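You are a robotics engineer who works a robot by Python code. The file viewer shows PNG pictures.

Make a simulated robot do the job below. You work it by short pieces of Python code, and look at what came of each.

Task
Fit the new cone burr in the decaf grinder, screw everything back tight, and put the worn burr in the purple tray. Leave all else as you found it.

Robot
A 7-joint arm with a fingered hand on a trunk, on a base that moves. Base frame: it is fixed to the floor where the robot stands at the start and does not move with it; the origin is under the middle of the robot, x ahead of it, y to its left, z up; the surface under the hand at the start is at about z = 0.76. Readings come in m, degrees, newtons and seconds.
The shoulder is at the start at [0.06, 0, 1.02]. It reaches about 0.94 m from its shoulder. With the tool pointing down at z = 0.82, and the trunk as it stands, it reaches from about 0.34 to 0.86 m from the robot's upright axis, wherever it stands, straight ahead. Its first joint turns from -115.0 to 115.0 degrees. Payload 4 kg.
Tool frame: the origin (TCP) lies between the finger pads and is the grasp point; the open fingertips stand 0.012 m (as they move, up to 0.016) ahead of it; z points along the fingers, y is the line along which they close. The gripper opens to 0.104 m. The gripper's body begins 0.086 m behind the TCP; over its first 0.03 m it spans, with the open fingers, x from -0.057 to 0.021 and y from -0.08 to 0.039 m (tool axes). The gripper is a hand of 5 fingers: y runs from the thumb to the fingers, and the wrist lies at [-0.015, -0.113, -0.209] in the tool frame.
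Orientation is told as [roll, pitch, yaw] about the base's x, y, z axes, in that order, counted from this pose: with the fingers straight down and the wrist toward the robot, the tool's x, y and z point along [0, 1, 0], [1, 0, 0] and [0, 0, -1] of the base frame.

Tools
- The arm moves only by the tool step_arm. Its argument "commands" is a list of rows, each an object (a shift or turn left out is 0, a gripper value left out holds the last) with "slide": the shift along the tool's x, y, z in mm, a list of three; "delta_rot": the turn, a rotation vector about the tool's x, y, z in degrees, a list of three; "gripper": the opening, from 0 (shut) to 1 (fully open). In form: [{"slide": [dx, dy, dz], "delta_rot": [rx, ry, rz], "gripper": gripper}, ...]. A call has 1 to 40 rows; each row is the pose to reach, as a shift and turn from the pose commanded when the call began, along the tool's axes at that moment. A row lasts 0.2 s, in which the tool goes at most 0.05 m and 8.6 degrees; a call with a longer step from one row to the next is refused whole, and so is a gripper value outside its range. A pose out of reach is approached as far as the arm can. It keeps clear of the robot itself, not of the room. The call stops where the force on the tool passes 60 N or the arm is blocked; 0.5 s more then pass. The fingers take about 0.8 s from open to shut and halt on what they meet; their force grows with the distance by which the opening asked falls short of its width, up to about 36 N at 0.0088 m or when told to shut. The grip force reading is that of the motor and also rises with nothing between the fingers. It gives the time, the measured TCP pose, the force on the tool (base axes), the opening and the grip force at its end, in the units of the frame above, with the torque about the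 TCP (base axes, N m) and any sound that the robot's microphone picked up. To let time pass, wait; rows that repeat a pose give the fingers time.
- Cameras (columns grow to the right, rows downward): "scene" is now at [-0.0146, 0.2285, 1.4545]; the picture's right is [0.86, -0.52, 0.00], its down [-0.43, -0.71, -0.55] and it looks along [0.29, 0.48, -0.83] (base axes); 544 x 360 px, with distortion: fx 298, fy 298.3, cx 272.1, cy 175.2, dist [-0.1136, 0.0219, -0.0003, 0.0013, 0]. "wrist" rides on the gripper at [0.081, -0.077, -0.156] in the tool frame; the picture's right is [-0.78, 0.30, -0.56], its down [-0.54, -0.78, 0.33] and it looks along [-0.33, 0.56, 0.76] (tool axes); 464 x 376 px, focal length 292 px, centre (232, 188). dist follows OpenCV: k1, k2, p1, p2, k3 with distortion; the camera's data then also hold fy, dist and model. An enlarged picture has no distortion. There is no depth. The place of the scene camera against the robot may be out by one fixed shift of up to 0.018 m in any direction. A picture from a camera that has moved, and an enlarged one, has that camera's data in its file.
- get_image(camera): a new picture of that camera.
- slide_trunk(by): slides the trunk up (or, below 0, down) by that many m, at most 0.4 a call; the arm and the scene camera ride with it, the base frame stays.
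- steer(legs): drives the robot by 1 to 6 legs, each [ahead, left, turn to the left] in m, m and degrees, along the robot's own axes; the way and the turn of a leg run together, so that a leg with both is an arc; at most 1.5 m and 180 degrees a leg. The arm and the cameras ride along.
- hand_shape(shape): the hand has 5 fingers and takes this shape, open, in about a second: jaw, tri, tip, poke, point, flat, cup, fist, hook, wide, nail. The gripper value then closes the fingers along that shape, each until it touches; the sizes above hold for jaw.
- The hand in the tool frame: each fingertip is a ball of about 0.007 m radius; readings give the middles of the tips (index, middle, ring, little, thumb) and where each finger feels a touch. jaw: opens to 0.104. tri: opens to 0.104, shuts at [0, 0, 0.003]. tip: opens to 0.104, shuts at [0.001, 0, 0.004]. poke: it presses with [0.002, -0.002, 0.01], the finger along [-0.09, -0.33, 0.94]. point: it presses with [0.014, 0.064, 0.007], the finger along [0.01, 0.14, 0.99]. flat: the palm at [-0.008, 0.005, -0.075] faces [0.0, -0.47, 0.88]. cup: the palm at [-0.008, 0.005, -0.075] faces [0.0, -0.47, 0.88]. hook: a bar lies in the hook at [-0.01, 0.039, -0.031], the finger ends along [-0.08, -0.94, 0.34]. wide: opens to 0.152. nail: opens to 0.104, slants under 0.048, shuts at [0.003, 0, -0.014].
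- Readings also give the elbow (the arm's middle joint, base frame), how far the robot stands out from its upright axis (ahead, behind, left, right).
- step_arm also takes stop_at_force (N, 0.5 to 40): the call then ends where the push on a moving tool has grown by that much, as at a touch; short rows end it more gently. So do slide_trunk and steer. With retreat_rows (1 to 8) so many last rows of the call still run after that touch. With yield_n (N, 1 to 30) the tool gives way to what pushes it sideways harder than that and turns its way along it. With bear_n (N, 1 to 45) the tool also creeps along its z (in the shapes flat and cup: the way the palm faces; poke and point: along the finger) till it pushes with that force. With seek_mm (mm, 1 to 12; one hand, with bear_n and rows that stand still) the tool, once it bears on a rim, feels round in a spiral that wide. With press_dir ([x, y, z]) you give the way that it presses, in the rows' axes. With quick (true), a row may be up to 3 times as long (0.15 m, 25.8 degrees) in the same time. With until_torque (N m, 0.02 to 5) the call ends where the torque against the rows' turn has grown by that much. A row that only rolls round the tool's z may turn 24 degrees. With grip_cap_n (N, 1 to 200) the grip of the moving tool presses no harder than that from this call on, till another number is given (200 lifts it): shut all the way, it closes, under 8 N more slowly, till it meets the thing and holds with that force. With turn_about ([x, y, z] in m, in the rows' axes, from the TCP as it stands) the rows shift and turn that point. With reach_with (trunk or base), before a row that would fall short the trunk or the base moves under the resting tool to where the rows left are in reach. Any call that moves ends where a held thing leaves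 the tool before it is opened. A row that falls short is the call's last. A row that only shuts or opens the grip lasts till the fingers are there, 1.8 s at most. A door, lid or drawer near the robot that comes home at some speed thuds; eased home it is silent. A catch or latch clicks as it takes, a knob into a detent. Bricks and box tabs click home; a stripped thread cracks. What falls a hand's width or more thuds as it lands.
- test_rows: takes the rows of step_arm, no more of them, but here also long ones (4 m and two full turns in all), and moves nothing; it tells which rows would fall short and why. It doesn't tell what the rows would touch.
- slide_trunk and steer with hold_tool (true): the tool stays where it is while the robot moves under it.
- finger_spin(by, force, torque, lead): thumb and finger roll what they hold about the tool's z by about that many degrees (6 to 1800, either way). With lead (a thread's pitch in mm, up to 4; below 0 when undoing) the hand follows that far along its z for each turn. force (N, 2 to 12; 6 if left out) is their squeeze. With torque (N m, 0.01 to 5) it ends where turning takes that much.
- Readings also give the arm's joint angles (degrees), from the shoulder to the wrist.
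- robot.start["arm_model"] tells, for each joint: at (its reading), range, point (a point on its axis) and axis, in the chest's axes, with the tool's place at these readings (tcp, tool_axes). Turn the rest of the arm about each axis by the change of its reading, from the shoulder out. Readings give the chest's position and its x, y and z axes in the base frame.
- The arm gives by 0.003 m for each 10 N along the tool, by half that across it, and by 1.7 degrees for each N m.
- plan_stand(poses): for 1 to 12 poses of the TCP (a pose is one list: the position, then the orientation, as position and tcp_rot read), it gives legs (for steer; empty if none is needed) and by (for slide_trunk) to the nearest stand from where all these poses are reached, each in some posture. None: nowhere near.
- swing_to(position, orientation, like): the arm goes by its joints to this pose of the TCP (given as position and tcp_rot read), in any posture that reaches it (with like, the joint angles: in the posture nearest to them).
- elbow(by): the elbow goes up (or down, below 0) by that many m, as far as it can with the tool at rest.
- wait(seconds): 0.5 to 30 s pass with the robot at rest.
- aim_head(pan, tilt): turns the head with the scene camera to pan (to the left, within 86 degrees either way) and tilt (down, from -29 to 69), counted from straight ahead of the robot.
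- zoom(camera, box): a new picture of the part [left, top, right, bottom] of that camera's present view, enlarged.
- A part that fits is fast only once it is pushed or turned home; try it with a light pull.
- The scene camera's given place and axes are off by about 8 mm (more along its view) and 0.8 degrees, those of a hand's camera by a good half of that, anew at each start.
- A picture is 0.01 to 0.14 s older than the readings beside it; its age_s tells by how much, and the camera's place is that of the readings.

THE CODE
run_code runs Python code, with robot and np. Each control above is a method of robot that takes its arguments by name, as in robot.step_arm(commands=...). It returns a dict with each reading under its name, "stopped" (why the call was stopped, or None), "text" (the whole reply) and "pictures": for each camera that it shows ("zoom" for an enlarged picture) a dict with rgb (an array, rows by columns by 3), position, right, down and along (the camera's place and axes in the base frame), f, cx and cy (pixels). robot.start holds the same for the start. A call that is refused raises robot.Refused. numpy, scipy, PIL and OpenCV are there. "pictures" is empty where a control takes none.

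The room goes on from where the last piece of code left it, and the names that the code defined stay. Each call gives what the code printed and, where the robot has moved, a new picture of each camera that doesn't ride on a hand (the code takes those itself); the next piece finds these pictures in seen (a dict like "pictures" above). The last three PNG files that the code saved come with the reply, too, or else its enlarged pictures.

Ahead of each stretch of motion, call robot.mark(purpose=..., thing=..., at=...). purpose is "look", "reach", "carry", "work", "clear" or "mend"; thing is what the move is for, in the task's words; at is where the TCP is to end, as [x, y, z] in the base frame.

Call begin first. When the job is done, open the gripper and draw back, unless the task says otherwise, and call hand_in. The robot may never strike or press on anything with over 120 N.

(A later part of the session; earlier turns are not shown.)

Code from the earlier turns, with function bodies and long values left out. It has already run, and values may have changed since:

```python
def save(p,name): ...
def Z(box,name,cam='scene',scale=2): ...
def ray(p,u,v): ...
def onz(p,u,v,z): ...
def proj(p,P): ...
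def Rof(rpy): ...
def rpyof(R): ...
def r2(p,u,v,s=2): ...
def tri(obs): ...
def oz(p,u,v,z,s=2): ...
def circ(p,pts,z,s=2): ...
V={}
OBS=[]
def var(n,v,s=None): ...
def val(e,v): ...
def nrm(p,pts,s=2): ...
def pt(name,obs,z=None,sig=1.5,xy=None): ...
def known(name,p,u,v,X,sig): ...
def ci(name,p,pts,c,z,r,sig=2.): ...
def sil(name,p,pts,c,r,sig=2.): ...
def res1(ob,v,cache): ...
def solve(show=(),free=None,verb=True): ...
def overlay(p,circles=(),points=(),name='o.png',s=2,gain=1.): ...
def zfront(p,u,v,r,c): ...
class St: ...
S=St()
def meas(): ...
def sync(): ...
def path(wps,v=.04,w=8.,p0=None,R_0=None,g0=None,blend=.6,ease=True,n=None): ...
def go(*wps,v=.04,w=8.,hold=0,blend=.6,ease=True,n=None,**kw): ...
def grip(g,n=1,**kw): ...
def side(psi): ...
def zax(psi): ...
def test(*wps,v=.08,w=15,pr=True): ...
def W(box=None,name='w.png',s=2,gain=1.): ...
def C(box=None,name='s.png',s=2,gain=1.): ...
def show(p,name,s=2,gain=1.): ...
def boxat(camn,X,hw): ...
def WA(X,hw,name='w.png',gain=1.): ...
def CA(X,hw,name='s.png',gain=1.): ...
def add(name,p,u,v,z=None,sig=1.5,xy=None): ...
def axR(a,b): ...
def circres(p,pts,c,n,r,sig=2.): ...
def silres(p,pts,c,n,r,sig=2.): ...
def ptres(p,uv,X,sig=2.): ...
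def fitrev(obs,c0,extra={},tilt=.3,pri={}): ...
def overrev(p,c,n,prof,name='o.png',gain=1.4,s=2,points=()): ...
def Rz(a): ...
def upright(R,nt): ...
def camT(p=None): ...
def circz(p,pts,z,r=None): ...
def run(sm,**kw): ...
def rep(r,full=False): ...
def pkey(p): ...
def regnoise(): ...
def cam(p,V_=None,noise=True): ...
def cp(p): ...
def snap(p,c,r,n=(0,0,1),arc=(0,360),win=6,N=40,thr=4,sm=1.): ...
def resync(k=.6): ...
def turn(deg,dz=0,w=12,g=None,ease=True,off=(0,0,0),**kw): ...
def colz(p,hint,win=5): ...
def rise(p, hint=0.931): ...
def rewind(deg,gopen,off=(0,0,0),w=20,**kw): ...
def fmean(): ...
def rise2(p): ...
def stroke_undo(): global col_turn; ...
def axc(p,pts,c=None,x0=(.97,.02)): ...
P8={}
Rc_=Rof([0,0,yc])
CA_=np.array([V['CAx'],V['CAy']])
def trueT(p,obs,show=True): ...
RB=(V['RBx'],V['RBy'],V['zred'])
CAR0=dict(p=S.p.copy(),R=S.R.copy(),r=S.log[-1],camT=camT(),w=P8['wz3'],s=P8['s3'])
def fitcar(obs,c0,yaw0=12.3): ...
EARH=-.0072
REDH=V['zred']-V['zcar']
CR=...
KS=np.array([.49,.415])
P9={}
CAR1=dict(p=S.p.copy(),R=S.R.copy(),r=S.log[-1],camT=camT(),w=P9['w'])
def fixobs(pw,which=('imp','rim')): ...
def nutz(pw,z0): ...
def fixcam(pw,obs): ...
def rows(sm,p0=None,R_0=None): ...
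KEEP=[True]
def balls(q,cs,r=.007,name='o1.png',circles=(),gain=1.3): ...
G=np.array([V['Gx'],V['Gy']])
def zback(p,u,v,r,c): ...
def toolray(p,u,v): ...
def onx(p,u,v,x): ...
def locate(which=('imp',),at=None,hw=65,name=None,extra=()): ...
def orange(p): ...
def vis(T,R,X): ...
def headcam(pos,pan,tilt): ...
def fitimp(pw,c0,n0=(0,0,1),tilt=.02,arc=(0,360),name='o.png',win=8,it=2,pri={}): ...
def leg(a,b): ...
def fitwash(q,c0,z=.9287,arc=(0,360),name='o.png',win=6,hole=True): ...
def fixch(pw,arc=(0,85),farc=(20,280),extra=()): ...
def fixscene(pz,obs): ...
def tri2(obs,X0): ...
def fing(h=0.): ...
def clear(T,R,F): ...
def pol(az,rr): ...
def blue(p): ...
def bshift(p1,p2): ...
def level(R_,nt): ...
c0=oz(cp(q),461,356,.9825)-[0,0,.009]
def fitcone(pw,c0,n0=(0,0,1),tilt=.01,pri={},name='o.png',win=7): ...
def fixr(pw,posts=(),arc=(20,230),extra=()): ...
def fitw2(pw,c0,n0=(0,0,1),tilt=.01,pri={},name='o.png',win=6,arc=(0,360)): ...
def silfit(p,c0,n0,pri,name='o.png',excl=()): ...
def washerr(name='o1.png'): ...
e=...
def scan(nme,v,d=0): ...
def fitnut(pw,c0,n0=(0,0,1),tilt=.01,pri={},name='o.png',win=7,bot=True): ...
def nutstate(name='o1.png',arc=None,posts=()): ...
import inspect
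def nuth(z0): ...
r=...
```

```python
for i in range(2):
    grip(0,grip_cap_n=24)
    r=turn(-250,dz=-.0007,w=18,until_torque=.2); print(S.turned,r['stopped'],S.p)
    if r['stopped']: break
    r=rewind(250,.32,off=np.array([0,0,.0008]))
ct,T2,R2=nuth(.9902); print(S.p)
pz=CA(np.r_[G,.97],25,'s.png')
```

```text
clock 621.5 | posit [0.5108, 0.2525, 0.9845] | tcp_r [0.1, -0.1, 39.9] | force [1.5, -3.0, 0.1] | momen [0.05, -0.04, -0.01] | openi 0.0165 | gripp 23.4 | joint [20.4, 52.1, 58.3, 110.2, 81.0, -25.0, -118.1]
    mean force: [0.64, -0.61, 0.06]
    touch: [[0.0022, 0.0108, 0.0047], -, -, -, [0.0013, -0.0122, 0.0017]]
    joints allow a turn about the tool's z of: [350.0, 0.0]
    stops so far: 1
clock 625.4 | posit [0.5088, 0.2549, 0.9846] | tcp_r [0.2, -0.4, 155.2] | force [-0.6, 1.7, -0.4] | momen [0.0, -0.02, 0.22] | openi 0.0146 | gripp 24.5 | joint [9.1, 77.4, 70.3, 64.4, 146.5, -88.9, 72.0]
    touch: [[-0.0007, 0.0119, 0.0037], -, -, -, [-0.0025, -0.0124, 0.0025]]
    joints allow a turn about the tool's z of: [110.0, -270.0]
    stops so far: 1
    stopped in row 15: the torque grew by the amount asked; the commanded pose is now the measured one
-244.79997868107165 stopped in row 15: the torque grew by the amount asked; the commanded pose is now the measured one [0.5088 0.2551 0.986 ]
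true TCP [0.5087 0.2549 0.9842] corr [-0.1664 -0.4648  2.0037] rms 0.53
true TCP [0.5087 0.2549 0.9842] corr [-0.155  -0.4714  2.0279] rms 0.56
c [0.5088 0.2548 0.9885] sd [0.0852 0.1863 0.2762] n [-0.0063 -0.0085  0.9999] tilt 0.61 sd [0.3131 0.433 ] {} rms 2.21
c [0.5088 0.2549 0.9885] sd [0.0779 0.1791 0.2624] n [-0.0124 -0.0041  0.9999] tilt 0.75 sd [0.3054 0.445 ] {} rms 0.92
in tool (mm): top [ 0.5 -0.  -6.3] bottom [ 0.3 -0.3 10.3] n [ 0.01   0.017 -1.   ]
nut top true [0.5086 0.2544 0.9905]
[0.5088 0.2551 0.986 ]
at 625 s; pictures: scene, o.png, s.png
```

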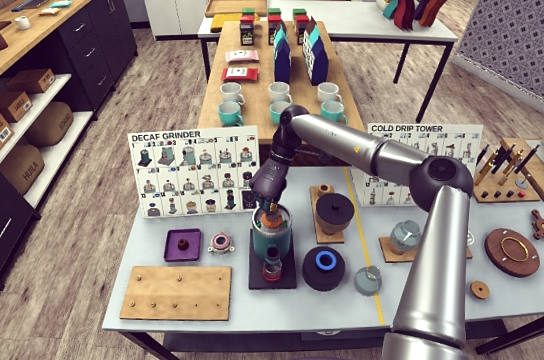

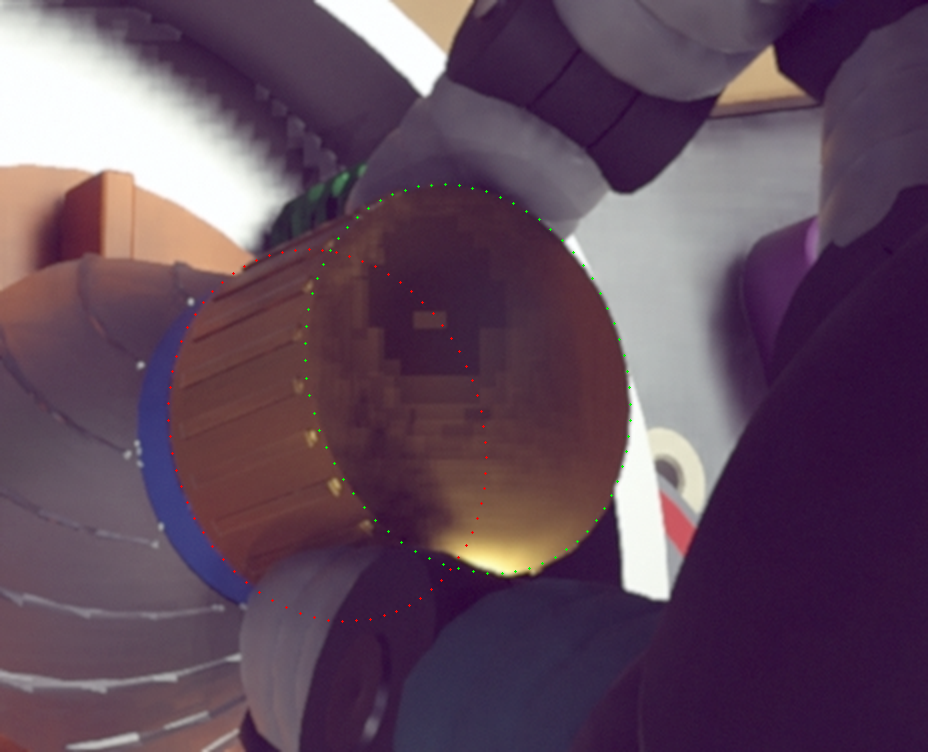

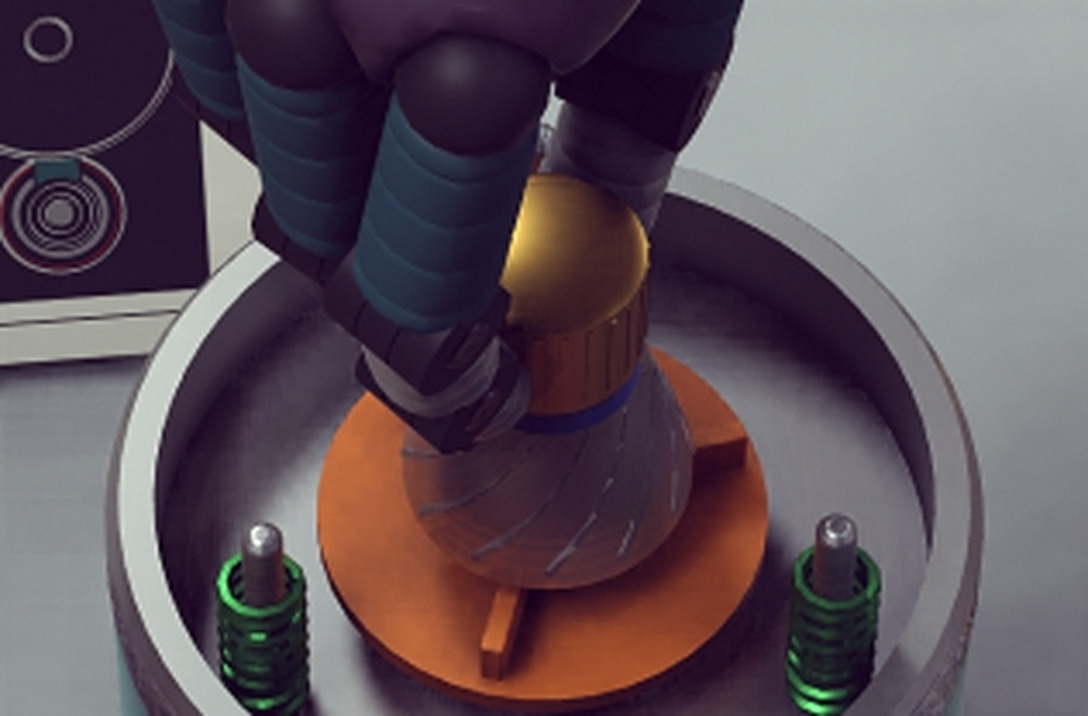

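```python
robot.mark(purpose='work',thing='brass nut (tighten)',at=[.509,.2545,.985])
S.p=np.array([.5088,.2551,.9852])
r=turn(-30,w=3,g=0,ease=False,until_torque=.25,grip_cap_n=200); print(S.turned,r['stopped']); print(r['text'])
pw=WA(np.r_[G,.985],45,'w.png')
show(OBS[123]['p'],'o.png',2,1.)
```

```text
clock 628.8 | posit [0.507, 0.2539, 0.9854] | tcp_r [0.7, -0.4, 129.0] | force [-0.6, -2.4, 0.7] | momen [-0.02, 0.05, 0.31] | openi 0.0139 | gripp 36.0 | joint [18.7, 78.6, 75.4, 75.8, 143.0, -72.3, 96.0]
    touch: [[-0.0003, 0.0106, 0.0035], -, -, -, [-0.0065, -0.0106, 0.0012]]
    joints allow a turn about the tool's z of: [80.0, -290.0]
    stops so far: 1
    stopped in row 10: the torque grew by the amount asked; the commanded pose is now the measured one
-26.197142523681958 stopped in row 10: the torque grew by the amount asked; the commanded pose is now the measured one
clock: 628.8
position: [0.507, 0.2539, 0.9854]
tcp_rot: [0.7, -0.4, 129.0]
force: [-0.6, -2.4, 0.7]
moment: [-0.02, 0.05, 0.31]
opening: 0.0139
gripper_force: 36.0
shape: tip
fingertips: [[0.0013, 0.0144, 0.0028], [-0.0078, -0.0012, -0.0582], [-0.0251, -0.0047, -0.0651], [-0.0365, -0.0057, -0.0714], [-0.0084, -0.0142, 0.0016]]
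touch: [[-0.0003, 0.0106, 0.0035], -, -, -, [-0.0065, -0.0106, 0.0012]]
joint angles: [18.7, 78.6, 75.4, 75.8, 143.0, -72.3, 96.0]
elbow: [0.394, -0.1047, 1.2629]
joints allow a turn about the tool's z of: [80.0, -290.0]
trunk travel left (down, up): [-0.771, 0.219]
robot x, y, heading: [0.0076, 0.0034, 0.7]
stands out: [0.654, 0.276, 0.305, 0.276]
chest position: [0.0094, 0.0031, 1.1906]
chest axes: [[1.0, 0.0073, -0.0022], [-0.0073, 1.0, -0.0006], [0.0022, 0.0006, 1.0]]
head pan, tilt: [10.1, 48.0]
stops so far: 1
stopped in row 10: the torque grew by the amount asked; the commanded pose is now the measured one
at 629 s; pictures: scene, w.png, o.png
```

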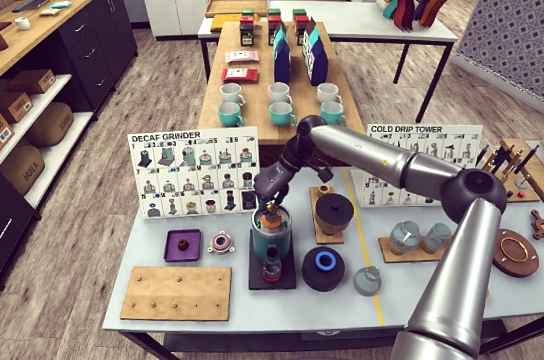

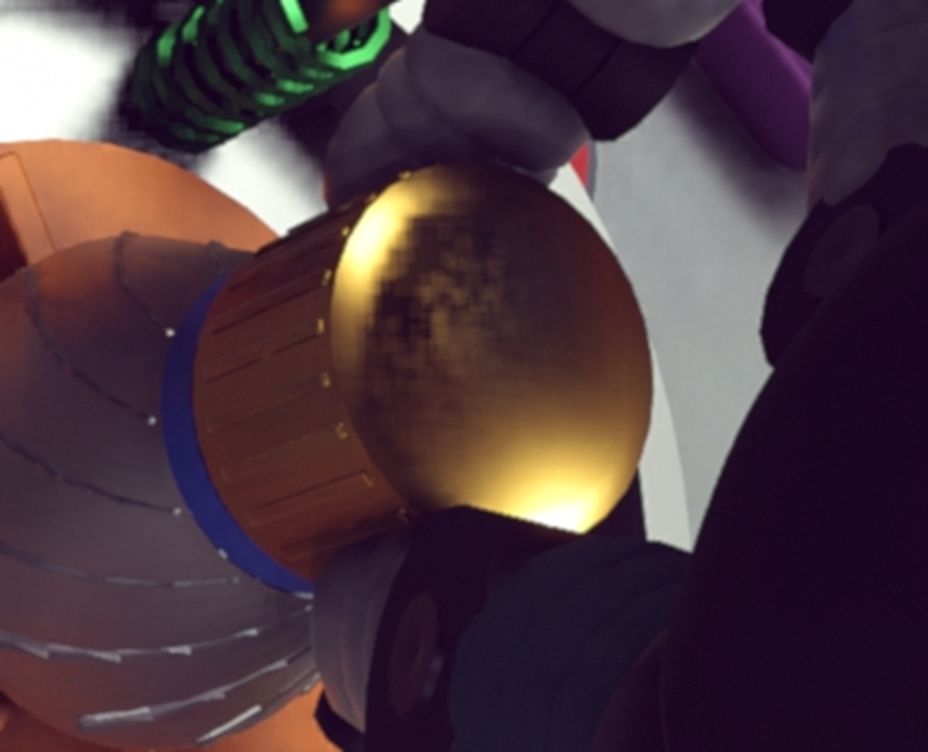

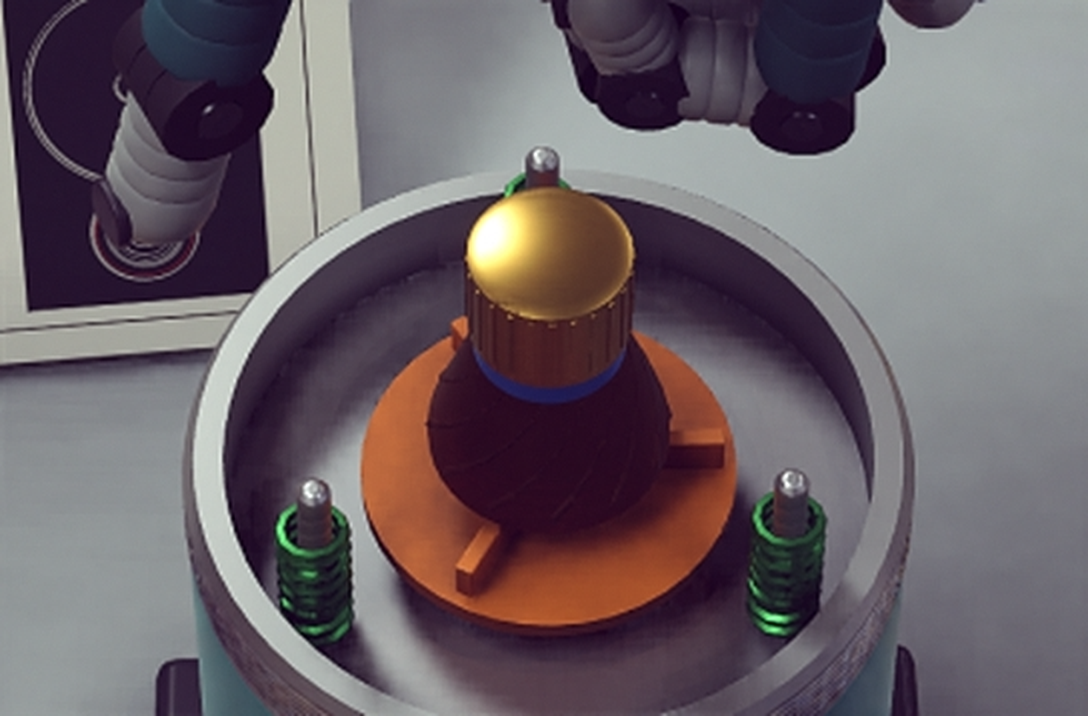

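```python
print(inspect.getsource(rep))
print(type(KEEP), KEEP.keys() if isinstance(KEEP,dict) else '')
for nm in ['P5','P7','P8','P9','P10']:
    p=globals()[nm]
    r_=p.get('r') if isinstance(p,dict) else None
    if r_: print(nm,{k:r_[k] for k in ('clock','position','tcp_rot','moment','opening','gripper_force','shape','fingertips','touch') if k in r_})
    else: print(nm,type(p))
seen_=set()
for i,o in enumerate(OBS):
    r_=o['p'].get('r')
    if r_ and r_.get('clock') not in seen_:
        seen_.add(r_.get('clock')); print(i,r_.get('clock'),r_.get('position'),r_.get('tcp_rot'),r_.get('moment'),r_.get('shape'),r_.get('gripper_force'))
import __main__
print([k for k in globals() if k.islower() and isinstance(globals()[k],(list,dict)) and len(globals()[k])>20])
```

```text
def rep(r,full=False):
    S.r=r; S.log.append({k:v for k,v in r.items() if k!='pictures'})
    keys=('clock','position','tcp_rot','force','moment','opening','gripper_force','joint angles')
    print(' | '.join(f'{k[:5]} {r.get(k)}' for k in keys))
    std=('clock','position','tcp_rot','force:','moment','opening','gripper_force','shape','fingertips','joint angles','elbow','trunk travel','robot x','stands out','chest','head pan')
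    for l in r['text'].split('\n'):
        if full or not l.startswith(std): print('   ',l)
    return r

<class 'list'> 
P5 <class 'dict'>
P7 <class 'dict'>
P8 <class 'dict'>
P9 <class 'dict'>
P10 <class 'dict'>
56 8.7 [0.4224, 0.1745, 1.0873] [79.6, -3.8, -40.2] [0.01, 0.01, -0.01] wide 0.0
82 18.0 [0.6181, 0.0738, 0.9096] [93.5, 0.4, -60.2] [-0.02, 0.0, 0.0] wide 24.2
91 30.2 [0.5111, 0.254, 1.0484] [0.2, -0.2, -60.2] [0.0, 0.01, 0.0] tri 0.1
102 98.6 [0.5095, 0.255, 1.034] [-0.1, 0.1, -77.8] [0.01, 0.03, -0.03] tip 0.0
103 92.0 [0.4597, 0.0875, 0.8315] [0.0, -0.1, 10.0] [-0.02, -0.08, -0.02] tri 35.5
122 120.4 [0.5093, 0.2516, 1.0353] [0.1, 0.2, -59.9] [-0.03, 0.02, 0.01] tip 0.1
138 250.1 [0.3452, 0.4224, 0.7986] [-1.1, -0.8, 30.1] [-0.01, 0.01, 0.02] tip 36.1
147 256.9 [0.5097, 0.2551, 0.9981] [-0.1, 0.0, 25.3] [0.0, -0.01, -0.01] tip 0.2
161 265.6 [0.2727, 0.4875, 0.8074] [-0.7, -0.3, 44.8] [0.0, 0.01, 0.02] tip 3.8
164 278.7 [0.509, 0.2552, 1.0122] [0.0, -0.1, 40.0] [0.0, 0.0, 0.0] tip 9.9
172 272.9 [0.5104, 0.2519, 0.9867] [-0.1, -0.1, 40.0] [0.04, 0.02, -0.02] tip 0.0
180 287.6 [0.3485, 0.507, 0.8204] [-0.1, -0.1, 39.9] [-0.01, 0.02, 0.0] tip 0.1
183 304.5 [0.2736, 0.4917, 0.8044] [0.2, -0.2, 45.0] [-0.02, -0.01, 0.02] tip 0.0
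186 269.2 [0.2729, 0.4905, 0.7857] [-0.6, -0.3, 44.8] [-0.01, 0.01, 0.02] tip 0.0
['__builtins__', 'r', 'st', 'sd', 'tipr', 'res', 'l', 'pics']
at 629 s; pictures: none, as the robot has not moved
```

```python
for l in S.log:
    if 30<l['clock']<48 or 120<l['clock']<175:
        ex=[x for x in l['text'].split('\n') if not x.startswith(('clock','position','tcp_rot','force:','moment','opening','gripper_force','shape','fingertips','joint','elbow','trunk travel','robot x','stands out','chest','head pan','stops so','mean force'))]
        print(l['clock'],l['position'],l['tcp_rot'][2],'F',l['force'],'M',l['moment'],l['shape'],l['opening'],l['gripper_force'],' / '.join(ex)[:420])
```

```text
30.2 [0.5111, 0.254, 1.0484] -60.2 F [-0.5, -0.1, 0.5] M [0.0, 0.01, 0.0] tri 0.1021 0.1 
33.0 [0.5071, 0.2551, 1.0011] -124.7 F [-0.2, 0.5, 0.2] M [-0.02, 0.03, 0.0] tri 0.0814 0.1 
34.8 [0.5078, 0.2547, 1.0007] -124.7 F [-0.6, 0.1, 0.3] M [0.02, 0.01, -0.01] tri 0.0499 35.7 touch: [[0.0076, 0.0274, 0.0038], [-0.0078, 0.0267, 0.0044], -, -, [0.0014, -0.0286, 0.0038]]
37.0 [0.5102, 0.2544, 1.0003] -101.5 F [1.4, -1.6, 1.4] M [-0.11, 0.02, -0.09] tri 0.0401 36.0 touch: [[0.008, 0.0276, 0.0039], [-0.0085, 0.0279, 0.004], -, -, [-0.0039, -0.0285, 0.002]]
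40.2 [0.5105, 0.2533, 1.0014] 54.9 F [6.0, -2.6, 0.3] M [-0.08, 0.05, -0.09] tri 0.0408 36.0 touch: [[0.0072, 0.0283, 0.0033], [-0.0086, 0.0265, 0.0037], -, -, [0.0009, -0.0283, 0.0027]]
45.5 [0.5103, 0.254, 0.9996] 145.1 F [0.5, 0.4, -0.8] M [-0.02, 0.02, 0.03] tri 0.0757 0.2 
47.1 [0.5095, 0.2551, 0.9983] 145.2 F [-0.6, 1.4, -0.5] M [0.03, -0.03, 0.04] tri 0.0493 35.9 touch: [[0.0076, 0.0281, 0.0038], [-0.0081, 0.0269, 0.0039], -, -, [0.0015, -0.0289, 0.0028]]
120.4 [0.5093, 0.2516, 1.0353] -59.9 F [-0.4, 0.0, -0.6] M [-0.03, 0.02, 0.01] tip 0.0961 0.1 
122.0 [0.5102, 0.253, 0.9874] -59.9 F [-0.5, 0.9, -0.2] M [0.05, 0.0, -0.04] tip 0.0446 0.0 
122.8 [0.5083, 0.255, 0.9877] -59.9 F [-0.2, 0.2, -0.1] M [0.04, 0.03, 0.01] tip 0.0301 0.1 
124.9 [0.508, 0.2532, 0.9864] -36.2 F [-5.2, -4.1, 0.5] M [-0.06, -0.02, -0.24] tip 0.0156 30.3 touch: [[0.0016, 0.0124, 0.0044], -, -, -, [0.0036, -0.0109, 0.0022]]
126.5 [0.5093, 0.2595, 0.9871] -20.8 F [0.4, 4.4, -0.2] M [0.07, -0.09, 0.02] tip 0.0173 36.3 touch: [[0.0007, 0.0118, 0.0028], -, -, -, [-0.0079, -0.0089, 0.0002]]
128.7 [0.5094, 0.2595, 0.9872] -20.7 F [0.7, -0.4, -0.2] M [-0.03, 0.02, -0.02] tip 0.0372 0.1
at 629 s; pictures: none, as the robot has not moved
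```

```python
for l in S.log:
    if 128<l['clock']<250 or 47<l['clock']<92:
        ex=[x for x in l['text'].split('\n') if not x.startswith(('clock','position','tcp_rot','force:','moment','opening','gripper_force','shape','fingertips','joint','elbow','trunk travel','robot x','stands out','chest','head pan','stops so','mean force'))]
        print(l['clock'],l['position'],l['tcp_rot'][2],'F',l['force'],'M',l['moment'],l['shape'],l['opening'],l['gripper_force'],' / '.join(ex)[:420])
```

```text
47.1 [0.5095, 0.2551, 0.9983] 145.2 F [-0.6, 1.4, -0.5] M [0.03, -0.03, 0.04] tri 0.0493 35.9 touch: [[0.0076, 0.0281, 0.0038], [-0.0081, 0.0269, 0.0039], -, -, [0.0015, -0.0289, 0.0028]]
51.3 [0.5112, 0.254, 1.0024] 50.0 F [3.5, -0.5, -3.1] M [-0.1, 0.02, -0.05] tri 0.0393 36.2 touch: [[0.0081, 0.0266, 0.0046], [-0.0084, 0.0253, 0.0037], -, -, [-0.0002, -0.0286, 0.003]]
52.3 [0.5112, 0.2539, 1.0022] 50.0 F [1.8, -1.1, -3.6] M [-0.08, 0.02, -0.04] tri 0.0392 36.0 touch: [[0.0084, 0.027, 0.0041], [-0.0085, 0.0264, 0.0042], -, -, [-0.0008, -0.0295, 0.0029]] / stopped in row 3: the force on the tool changed by as much as was asked; the commanded pose now lies on the row's line, as far along as the tool got
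57.6 [0.5093, 0.254, 1.0007] 145.0 F [0.5, -0.3, -0.1] M [-0.01, -0.03, 0.02] tri 0.0722 0.0 
59.0 [0.5111, 0.2548, 1.0013] 145.0 F [1.1, -0.3, 0.4] M [0.0, -0.03, -0.03] tri 0.0474 35.7 touch: [[0.0085, 0.0288, 0.0044], [-0.0077, 0.0282, 0.003], -, -, [0.0009, -0.028, 0.0034]]
63.2 [0.5091, 0.2534, 1.0038] 50.1 F [1.0, -4.2, -7.3] M [-0.02, 0.02, -0.08] tri 0.0404 36.2 touch: [[0.0077, 0.028, 0.0041], [-0.0096, 0.0277, 0.0027], -, -, [0.001, -0.0287, 0.0024]]
68.4 [0.509, 0.2564, 1.0035] 145.1 F [0.6, -0.3, 0.7] M [-0.01, -0.02, 0.05] tri 0.0733 0.1 
69.8 [0.5089, 0.2561, 1.0036] 145.2 F [-1.3, -0.1, 0.3] M [0.0, 0.0, -0.02] tri 0.0543 30.8 touch: [[0.0066, 0.0277, 0.004], [-0.0057, 0.0279, 0.0038], -, -, [0.0003, -0.0292, 0.0027]]
74.0 [0.5102, 0.2539, 1.0059] 50.2 F [0.0, -1.6, -6.8] M [-0.06, 0.03, -0.09] tri 0.0404 36.2 touch: [[0.0072, 0.0278, 0.0041], [-0.0088, 0.0263, 0.0042], -, -, [0.0024, -0.0299, 0.0031]]
79.3 [0.5106, 0.254, 1.0055] 145.1 F [-0.3, -0.8, -0.6] M [0.01, 0.01, -0.02] tri 0.0736 0.0 
80.7 [0.5105, 0.2538, 1.0054] 144.8 F [-0.4, 0.8, 0.3] M [0.01, 0.0, 0.02] tri 0.0541 31.7 touch: [[0.0067, 0.0278, 0.0044], [-0.0074, 0.0276, 0.0044], -, -, [-0.0007, -0.0284, 0.0027]]
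84.8 [0.5099, 0.2543, 1.0091] 50.1 F [0.0, -0.2, -2.9] M [-0.04, -0.04, 0.03] tri 0.0413 35.9 touch: [[0.0078, 0.0277, 0.004], [-0.0071, 0.0276, 0.0037], -, -, [0.0008, -0.0283, 0.0027]]
90.1 [0.4599, 0.086, 0.8429] 10.0 F [-0.8, 0.7, -2.7] M [0.01, 0.0, -0.02] tri 0.0409 36.2 touch: [[0.0075, 0.0278, 0.0039], [-0.0062, 0.0286, 0.0044], -, -, [0.0005, -0.0275, 0.0027]]
128.7 [0.5094, 0.2595, 0.9872] -20.7 F [0.7, -0.4, -0.2] M [-0.03, 0.02, -0.02] tip 0.0372 0.1 
189.3 [0.5086, 0.2534, 0.9901] -20.3 F [0.3, 0.1, 0.0] M [0.0, 0.0, -0.01] tip 0.0324 0.1 fingers rolled: -720.0 / strokes: 5
246.3 [0.5078, 0.2544, 0.9983] 20.5 F [0.4, 0.5, -1.3] M [-0.02, -0.03, 0.0] tip 0.0209 6.1 touch: [[0.0005, 0.0131, 0.0037], -, -, -, [0.0, -0.0115, 0.0021]] / fingers rolled: -760.0 / strokes: 5 / stopped: it has come off its thread and is still held
at 629 s; pictures: none, as the robot has not moved
```

```python
for l in S.log:
    if 92<=l['clock']<121:
        ex=[x for x in l['text'].split('\n') if not x.startswith(('clock','position','tcp_rot','force:','moment','opening','gripper_force','shape','fingertips','joint','elbow','trunk travel','robot x','stands out','chest','head pan','stops so','mean force'))]
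        print(l['clock'],l['position'],l['tcp_rot'],'F',l['force'],l['shape'],l['opening'],l['gripper_force'],l['joint angles'],' / '.join(ex)[:320])
print('CAR0',CAR0,'\nCAR1',CAR1,EARH,REDH,CR,KS)
print(type(P8),P8.keys(),P9.keys())
pz=CA([.491,.415,.775],22,'s.png')
show(P9[list(P9)[0]] if 'rgb' not in P9 else P9,'o.png',2)
show(P8[list(P8)[0]] if 'rgb' not in P8 else P8,'w.png',2)
```

```text
1.0, -72.8], 'force': [0.9, 0.2, -1.3], 'moment': [0.01, 0.01, 0.03], 'opening': 0.0468, 'gripper_force': 23.6, 'shape': 'tri', 'fingertips': [[0.0093, 0.032, 0.0038], [-0.0085, 0.0312, 0.004], [-0.026, -0.0052, -0.0651], [-0.0354, -0.0051, -0.0716], [-0.0015, -0.035, 0.0026]], 'touch': [[0.009, 0.0311, 0.0035], [-0.007, 0.0315, 0.0088], None, None, [-0.0016, -0.0341, 0.0025]], 'joint angles': [-42.7, 96.6, 43.5, 30.2, 105.9, -92.7, -36.3], 'elbow': [0.313, 0.2369, 1.1496], "joints allow a turn about the tool's z of": [10.0, -230.0], 'trunk travel left (down, up)': [-0.769, 0.221], 'robot x, y, heading': [-0.0004, -0.0007, 0.0], 'stands out': [0.527, 0.276, 0.582, 0.276], 'chest position': [0.0021, 0.0035, 1.1882], 'chest axes': [[1.0, 0.0, -0.0018], [0.0, 1.0, -0.0025], [0.0018, 0.0025, 1.0]], 'head pan, tilt': [10.0, 48.0], 'stopped in row 6': "the force on the tool changed by as much as was asked; the commanded pose now lies on the row's line, as far along as the tool got"}, 'camT': (array([0.4912, 0.4127, 0.7771]), array([[ 0.9555,  0.295 , -0.0065],
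       [ 0.2948, -0.9554, -0.0176],
       [-0.0114,  0.0149, -0.9998]])), 'w': {'position': array([0.5468, 0.5133, 0.9306]), 'right': array([-0.6499, -0.5025,  0.57  ]), 'down': array([-0.7431,  0.5775, -0.3381]), 'along': array([-0.1594, -0.6433, -0.7488]), 'f': 520.5, 'cx': 233.8, 'cy': 91.6, 'age_s': 0.038, 'rgb': array([[[122, 121, 125],
        [125, 123, 126],
        [124, 121, 124],
        ...,
        [ 42,  55,  66],
        [ 41,  55,  65],
        [ 41,  56,  66]],

       [[122, 121, 125],
        [122, 121, 123],
        [122, 121, 123],
        ...,
        [ 41,  55,  65],
        [ 42,  56,  67],
        [ 43,  57,  68]],

       [[122, 121, 124],
        [121, 120, 123],
        [121, 120, 123],
        ...,
        [ 42,  57,  66],
        [ 42,  56,  66],
        [ 42,  56,  66]],

       ...,

       [[115,  80, 119],
        [113,  79, 117],
        [112,  78, 116],
        ...,
        [177, 141,  95],
        [176, 141,  95],
        [177, 142,  97]],

       [[114,  79, 118],
        [113,  79, 117],
        [112,  79, 116],
        ...,
        [176, 140,  95],
        [176, 140,  95],
        [177, 141,  96]],

       [[115,  80, 120],
        [113,  79, 118],
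        [112,  78, 116],
        ...,
        [176, 140,  94],
        [177, 141,  95],
        [179, 144,  98]]], shape=(376, 464, 3), dtype=uint8), 'cam': 'w', 'r': {'stopped': "stopped in row 6: the force on the tool changed by as much as was asked; the commanded pose now lies on the row's line, as far along as the tool got", 'text': "clock: 115.0\nposition: [0.4913, 0.4134, 0.7767]\ntcp_rot: [-0.7, -1.0, -72.8]\nforce: [0.9, 0.2, -1.3]\nmoment: [0.01, 0.01, 0.03]\nopening: 0.0468\ngripper_force: 23.6\nshape: tri\nfingertips: [[0.0093, 0.032, 0.0038], [-0.0085, 0.0312, 0.004], [-0.026, -0.0052, -0.0651], [-0.0354, -0.0051, -0.0716], [-0.0015, -0.035, 0.0026]]\ntouch: [[0.009, 0.0311, 0.0035], [-0.007, 0.0315, 0.0088], -, -, [-0.0016, -0.0341, 0.0025]]\njoint angles: [-42.7, 96.6, 43.5, 30.2, 105.9, -92.7, -36.3]\nelbow: [0.313, 0.2369, 1.1496]\njoints allow a turn about the tool's z of: [10.0, -230.0]\ntrunk travel left (down, up): [-0.769, 0.221]\nrobot x, y, heading: [-0.0004, -0.0007, 0.0]\nstands out: [0.527, 0.276, 0.582, 0.276]\nchest position: [0.0021, 0.0035, 1.1882]\nchest axes: [[1.0, 0.0, -0.0018], [0.0, 1.0, -0.0025], [0.0018, 0.0025, 1.0]]\nhead pan, tilt: [10.0, 48.0]\nstopped in row 6: the force on the tool changed by as much as was asked; the commanded pose now lies on the row's line, as far along as the tool got", 'clock': 115.0, 'position': [0.4913, 0.4134, 0.7767], 'tcp_rot': [-0.7, -1.0, -72.8], 'force': [0.9, 0.2, -1.3], 'moment': [0.01, 0.01, 0.03], 'opening': 0.0468, 'gripper_force': 23.6, 'shape': 'tri', 'fingertips': [[0.0093, 0.032, 0.0038], [-0.0085, 0.0312, 0.004], [-0.026, -0.0052, -0.0651], [-0.0354, -0.0051, -0.0716], [-0.0015, -0.035, 0.0026]], 'touch': [[0.009, 0.0311, 0.0035], [-0.007, 0.0315, 0.0088], None, None, [-0.0016, -0.0341, 0.0025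]], 'joint angles': [-42.7, 96.6, 43.5, 30.2, 105.9, -92.7, -36.3], 'elbow': [0.313, 0.2369, 1.1496], "joints allow a turn about the tool's z of": [10.0, -230.0], 'trunk travel left (down, up)': [-0.769, 0.221], 'robot x, y, heading': [-0.0004, -0.0007, 0.0], 'stands out': [0.527, 0.276, 0.582, 0.276], 'chest position': [0.0021, 0.0035, 1.1882], 'chest axes': [[1.0, 0.0, -0.0018], [0.0, 1.0, -0.0025], [0.0018, 0.0025, 1.0]], 'head pan, tilt': [10.0, 48.0], 'stopped in row 6': "the force on the tool changed by as much as was asked; the commanded pose now lies on the row's line, as far along as the tool got"}}, 'w_open': {'position': array([0.5459, 0.5154, 0.9298]), 'right': array([-0.6498, -0.5035,  0.5695]), 'down': array([-0.7435,  0.5771, -0.3381]), 'along': array([-0.1584, -0.6431, -0.7493]), 'f': 519.7, 'cx': 230.2, 'cy': 98.0, 'age_s': 0.024, 'rgb': array([[[126, 126, 129],
        [126, 127, 129],
        [125, 125, 127],
        ...,
        [ 39,  51,  63],
        [ 40,  53,  65],
        [ 41,  53,  66]],

       [[125, 125, 128],
        [125, 125, 128],
        [124, 125, 127],
        ...,
        [ 40,  52,  64],
        [ 39,  52,  63],
        [ 41,  54,  65]],

       [[124, 124, 128],
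        [124, 124, 126],
        [123, 124, 127],
        ...,
        [ 40,  53,  65],
        [ 40,  53,  65],
        [ 41,  55,  65]],

       ...,

       [[109,  79, 115],
        [108,  77, 113],
        [107,  76, 112],
        ...,
        [178, 142,  96],
        [179, 143,  97],
        [178, 141,  96]],

       [[110,  79, 116],
        [109,  79, 115],
        [109,  78, 114],
        ...,
        [178, 142,  96],
        [179, 143,  97],
        [178, 141,  96]],

       [[113,  82, 119],
        [110,  79, 114],
        [110,  79, 115],
        ...,
        [178, 141,  95],
        [179, 143,  97],
        [181, 144,  99]]], shape=(376, 464, 3), dtype=uint8), 'cam': 'w', 'r': {'stopped': None, 'text': "clock: 116.5\nposition: [0.4909, 0.4154, 0.7772]\ntcp_rot: [-0.6, -1.0, -72.8]\nforce: [-0.2, 0.0, 0.8]\nmean force: [-0.21, 0.04, -0.17]\nmoment: [-0.01, 0.0, -0.02]\nopening: 0.088\ngripper_force: 0.0\nshape: tri\nfingertips: [[0.0091, 0.0516, 0.0039], [-0.0098, 0.0519, 0.0049], [-0.0248, -0.0071, -0.0564], [-0.0356, -0.0084, -0.062], [-0.0001, -0.0537, 0.0028]]\njoint angles: [-43.0, 96.8, 43.6, 29.7, 105.9, -92.8, -36.5]\nelbow: [0.3138, 0.2364, 1.1483]\njoints allow a turn about the tool's z of: [10.0, -230.0]\ntrunk travel left (down, up): [-0.769, 0.221]\nrobot x, y, heading: [-0.0004, -0.0007, 0.0]\nstands out: [0.527, 0.276, 0.583, 0.276]\nchest position: [0.0019, 0.0034, 1.1883]\nchest axes: [[1.0, 0.0, -0.0016], [0.0, 1.0, -0.0024], [0.0016, 0.0024, 1.0]]\nhead pan, tilt: [10.0, 48.0]", 'clock': 116.5, 'position': [0.4909, 0.4154, 0.7772], 'tcp_rot': [-0.6, -1.0, -72.8], 'force': [-0.2, 0.0, 0.8], 'mean force': [-0.21, 0.04, -0.17], 'moment': [-0.01, 0.0, -0.02], 'opening': 0.088, 'gripper_force': 0.0, 'shape': 'tri', 'fingertips': [[0.0091, 0.0516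, 0.0039], [-0.0098, 0.0519, 0.0049], [-0.0248, -0.0071, -0.0564], [-0.0356, -0.0084, -0.062], [-0.0001, -0.0537, 0.0028]], 'joint angles': [-43.0, 96.8, 43.6, 29.7, 105.9, -92.8, -36.5], 'elbow': [0.3138, 0.2364, 1.1483], "joints allow a turn about the tool's z of": [10.0, -230.0], 'trunk travel left (down, up)': [-0.769, 0.221], 'robot x, y, heading': [-0.0004, -0.0007, 0.0], 'stands out': [0.527, 0.276, 0.583, 0.276], 'chest position': [0.0019, 0.0034, 1.1883], 'chest axes': [[1.0, 0.0, -0.0016], [0.0, 1.0, -0.0024], [0.0016, 0.0024, 1.0]], 'head pan, tilt': [10.0, 48.0]}}} -0.0072 0.011539731313916834 [[ 0.9756 -0.2189 -0.0143]
 [ 0.2185  0.9755 -0.0272]
 [ 0.0199  0.0234  0.9995]] [0.49  0.415]
<class 'dict'> dict_keys(['w', 'wz', 's', 'wz2', 's2', 'wz3', 's3', 'wz4', 's4']) dict_keys(['w', 's', 'w2', 'w3', 's2', 'w4', 'w5', 'w6', 's6', 'w7', 's7', 'w8', 's8', 'w9', 's9'])
at 629 s; pictures: s.png, o.png, w.png
```

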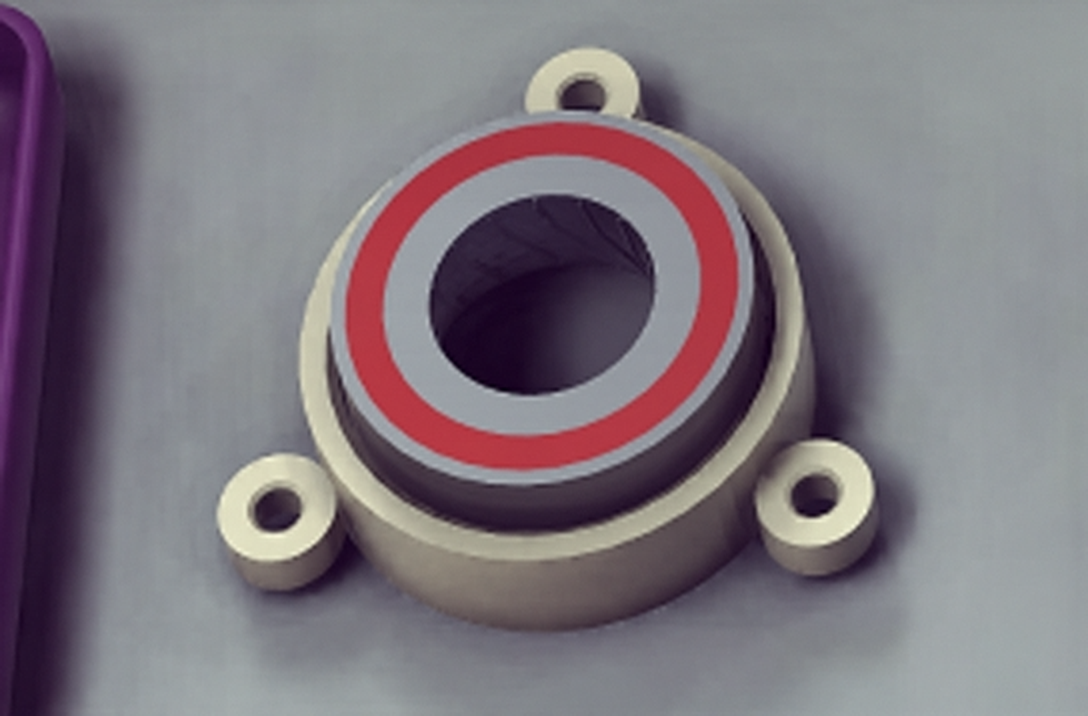

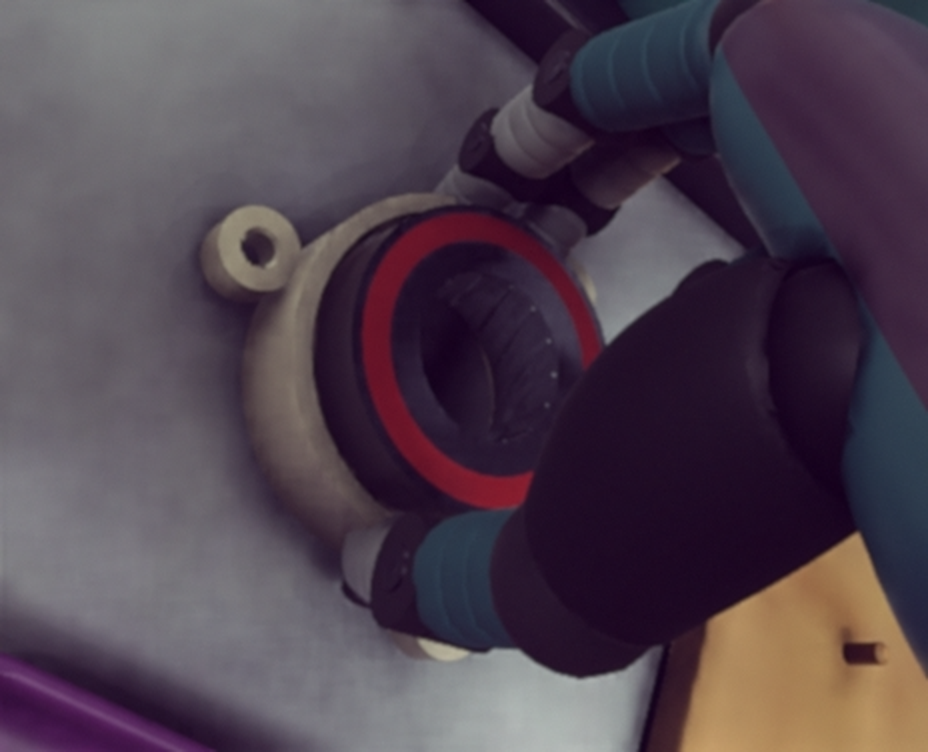

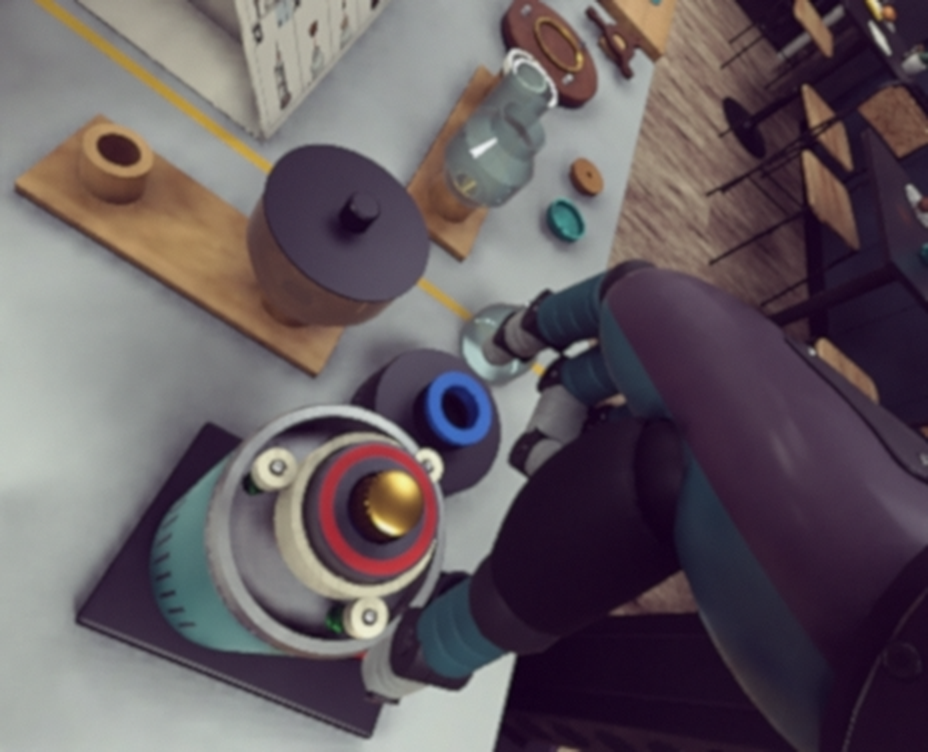

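```python
def plog(a,b):
  for l in S.log:
    if a<=l['clock']<b:
        ex=[x for x in l['text'].split('\n') if not x.startswith(('clock','position','tcp_rot','force:','moment','opening','gripper_force','shape','fingertips','joint','elbow','trunk travel','robot x','stands out','chest','head pan','stops so','mean force'))]
        print(l['clock'],l['position'],l['tcp_rot'],'F',l['force'],l['shape'],l['opening'],l['gripper_force'],l['joint angles'],' / '.join(ex)[:200])
plog(92,121)
def brief(d):
    return {k:(np.round(v,4).tolist() if isinstance(v,np.ndarray) and v.size<10 else (np.round(v[0],4).tolist() if isinstance(v,tuple) else type(v).__name__)) for k,v in d.items()} if isinstance(d,dict) else d
print('CAR0',brief(CAR0)); print('CAR1',brief(CAR1))
print(RB, CA_, Rc_)
```

```text
92.0 [0.4597, 0.0875, 0.8315] [0.0, -0.1, 10.0] F [0.8, 0.1, -1.0] tri 0.0405 35.5 [35.9, 74.1, 46.6, 123.8, 27.1, -48.5, -67.6] touch: [[0.0081, 0.0273, 0.0033], [-0.0071, 0.0295, 0.0036], -, -, [-0.0002, -0.0281, 0.0027]] / stopped in row 7: the force on the tool changed by as much as was asked; the commanded pose now lies on
93.4 [0.4597, 0.0873, 0.8316] [0.0, 0.0, 10.0] F [0.1, -0.4, -0.3] tri 0.0749 0.1 [36.0, 74.1, 46.6, 123.8, 27.2, -48.4, -67.6] 
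97.7 [0.5094, 0.255, 1.0339] [-0.1, 0.1, -77.8] F [0.0, -1.5, 0.1] tri 0.0945 0.1 [-9.6, 60.0, 57.4, 76.9, 110.3, -102.0, -30.5] 
98.6 [0.5095, 0.255, 1.034] [-0.1, 0.1, -77.8] F [0.4, 0.1, -0.2] tip 0.0919 0.0 [-9.6, 60.0, 57.4, 76.9, 110.3, -102.0, -30.5] 
102.5 [0.5095, 0.255, 1.034] [-0.1, 0.1, -77.8] F [0.6, -0.1, -0.6] tri 0.0937 0.0 [-9.6, 60.0, 57.4, 76.9, 110.3, -102.0, -30.5] 
104.3 [0.5099, 0.256, 0.9682] [0.0, -0.2, -73.0] F [-0.4, 0.4, 0.0] tri 0.0909 0.0 [-10.5, 65.4, 54.1, 79.8, 104.9, -95.2, -29.3] 
105.1 [0.5098, 0.2529, 0.9644] [0.0, -0.2, -73.0] F [-0.2, 0.3, 0.0] tri 0.0837 0.1 [-10.3, 65.5, 54.0, 80.2, 104.7, -94.9, -29.2] 
106.9 [0.5094, 0.2531, 0.9645] [-0.1, -0.2, -73.0] F [-2.1, 0.0, 0.3] tri 0.0499 23.8 [-10.4, 65.6, 54.0, 80.1, 104.8, -95.0, -29.1] touch: [[0.0094, 0.0304, 0.0043], [-0.0057, 0.031, 0.0088], -, -, [-0.0007, -0.0336, 0.0032]]
109.8 [0.5104, 0.2521, 1.02] [0.2, 0.2, -72.5] F [-0.4, -0.3, -3.9] tri 0.0475 23.9 [-8.8, 59.9, 56.7, 80.3, 107.6, -98.2, -32.5] touch: [[0.0098, 0.0322, 0.0039], [-0.0067, 0.0315, 0.0085], -, -, [-0.0009, -0.034, 0.0034]]
113.3 [0.4913, 0.4131, 0.7882] [-0.6, -1.0, -72.8] F [-0.3, -0.3, -3.9] tri 0.0473 23.9 [-42.0, 94.9, 43.5, 32.5, 106.1, -93.1, -35.6] touch: [[0.0087, 0.0323, 0.0041], [-0.006, 0.0309, 0.0088], -, -, [-0.0004, -0.0329, 0.0023]]
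115.0 [0.4913, 0.4134, 0.7767] [-0.7, -1.0, -72.8] F [0.9, 0.2, -1.3] tri 0.0468 23.6 [-42.7, 96.6, 43.5, 30.2, 105.9, -92.7, -36.3] touch: [[0.009, 0.0311, 0.0035], [-0.007, 0.0315, 0.0088], -, -, [-0.0016, -0.0341, 0.0025]] / stopped in row 6: the force on the tool changed by as much as was asked; the commanded pose now lies on t
116.5 [0.4909, 0.4154, 0.7772] [-0.6, -1.0, -72.8] F [-0.2, 0.0, 0.8] tri 0.088 0.0 [-43.0, 96.8, 43.6, 29.7, 105.9, -92.8, -36.5] 
119.5 [0.509, 0.2517, 1.0352] [0.1, 0.2, -59.9] F [0.1, 0.4, 0.9] tri 0.0827 0.0 [-8.7, 52.9, 53.1, 86.3, 107.9, -90.0, -42.4] 
120.4 [0.5093, 0.2516, 1.0353] [0.1, 0.2, -59.9] F [-0.4, 0.0, -0.6] tip 0.0961 0.1 [-8.8, 52.9, 53.0, 86.2, 107.9, -90.1, -42.5] 
CAR0 {'p': [0.5099, 0.2546, 0.9662], 'R': [[0.9554, 0.2953, 0.0007], [0.2953, -0.9554, -0.0014], [0.0002, 0.0016, -1.0]], 'r': 'dict', 'camT': [0.5097, 0.2541, 0.9638], 'w': 'dict', 's': 'dict'}
CAR1 {'p': [0.49, 0.415, 0.7767], 'R': [[0.9553, 0.2954, -0.0098], [0.2951, -0.9552, -0.0233], [-0.0162, 0.0194, -0.9997]], 'r': 'dict', 'camT': [0.4912, 0.4127, 0.7771], 'w': 'dict', 'w_open': 'dict'}
(0.5085699478366492, 0.25412460555516464, 0.9781068376598168) [0.509  0.2543] [[ 0.9537  0.3007  0.    ]
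 [ 0.3007 -0.9537  0.    ]
 [ 0.      0.     -1.    ]]
at 629 s; pictures: none, as the robot has not moved
```

```python
pz=CA([.491,.415,.775],22,'s.png')
ears=[(583,93),(277,504),(816,490)]
for uv in ears: print(oz(pz,uv,.7785+EARH))
c0=np.array([.491,.414,.7785])
e=np.array([oz(pz,uv,.7785+EARH) for uv in ears]).reshape(3,-1); c0[:2]=e.mean(0)[:2]; print(c0,np.linalg.norm(e[:,:2]-c0[:2],axis=1),np.degrees(np.arctan2(*(e[:,:2]-c0[:2]).T[::-1])))
for nm,uvs,z in (('red out',[(346,310),(738,280),(560,123),(525,469)],.7785+REDH),('red in',[(384,305),(700,283),(555,155),(528,436)],.7785+REDH),('hole',[(430,305),(656,285),(553,195),(532,394)],.7785+REDH),('wall',[(299,360),(808,320),(530,558)],.7785)):
    pts=np.array([oz(pz,uv,z) for uv in uvs]).reshape(len(uvs),-1); print(nm,np.linalg.norm(pts[:,:2]-c0[:2],axis=1),pts.mean(0))
print(sorted(set((round(float(o['r']),4) if isinstance(o.get('r'),float) else str(o.get('r'))) .__str__() for o in OBS)))
print({k:round(float(v),4) for k,v in V.items() if not k[-1] in '012' or not k.startswith(('s','w'))})
```

```text
Traceback (most recent call last):
  File "code206", line 3, in <module>
    for uv in ears: print(oz(pz,uv,.7785+EARH))
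                          ~~^^^^^^^^^^^^^^^^^^
TypeError: oz() missing 1 required positional argument: 'z'
at 629 s; pictures: s.png
```

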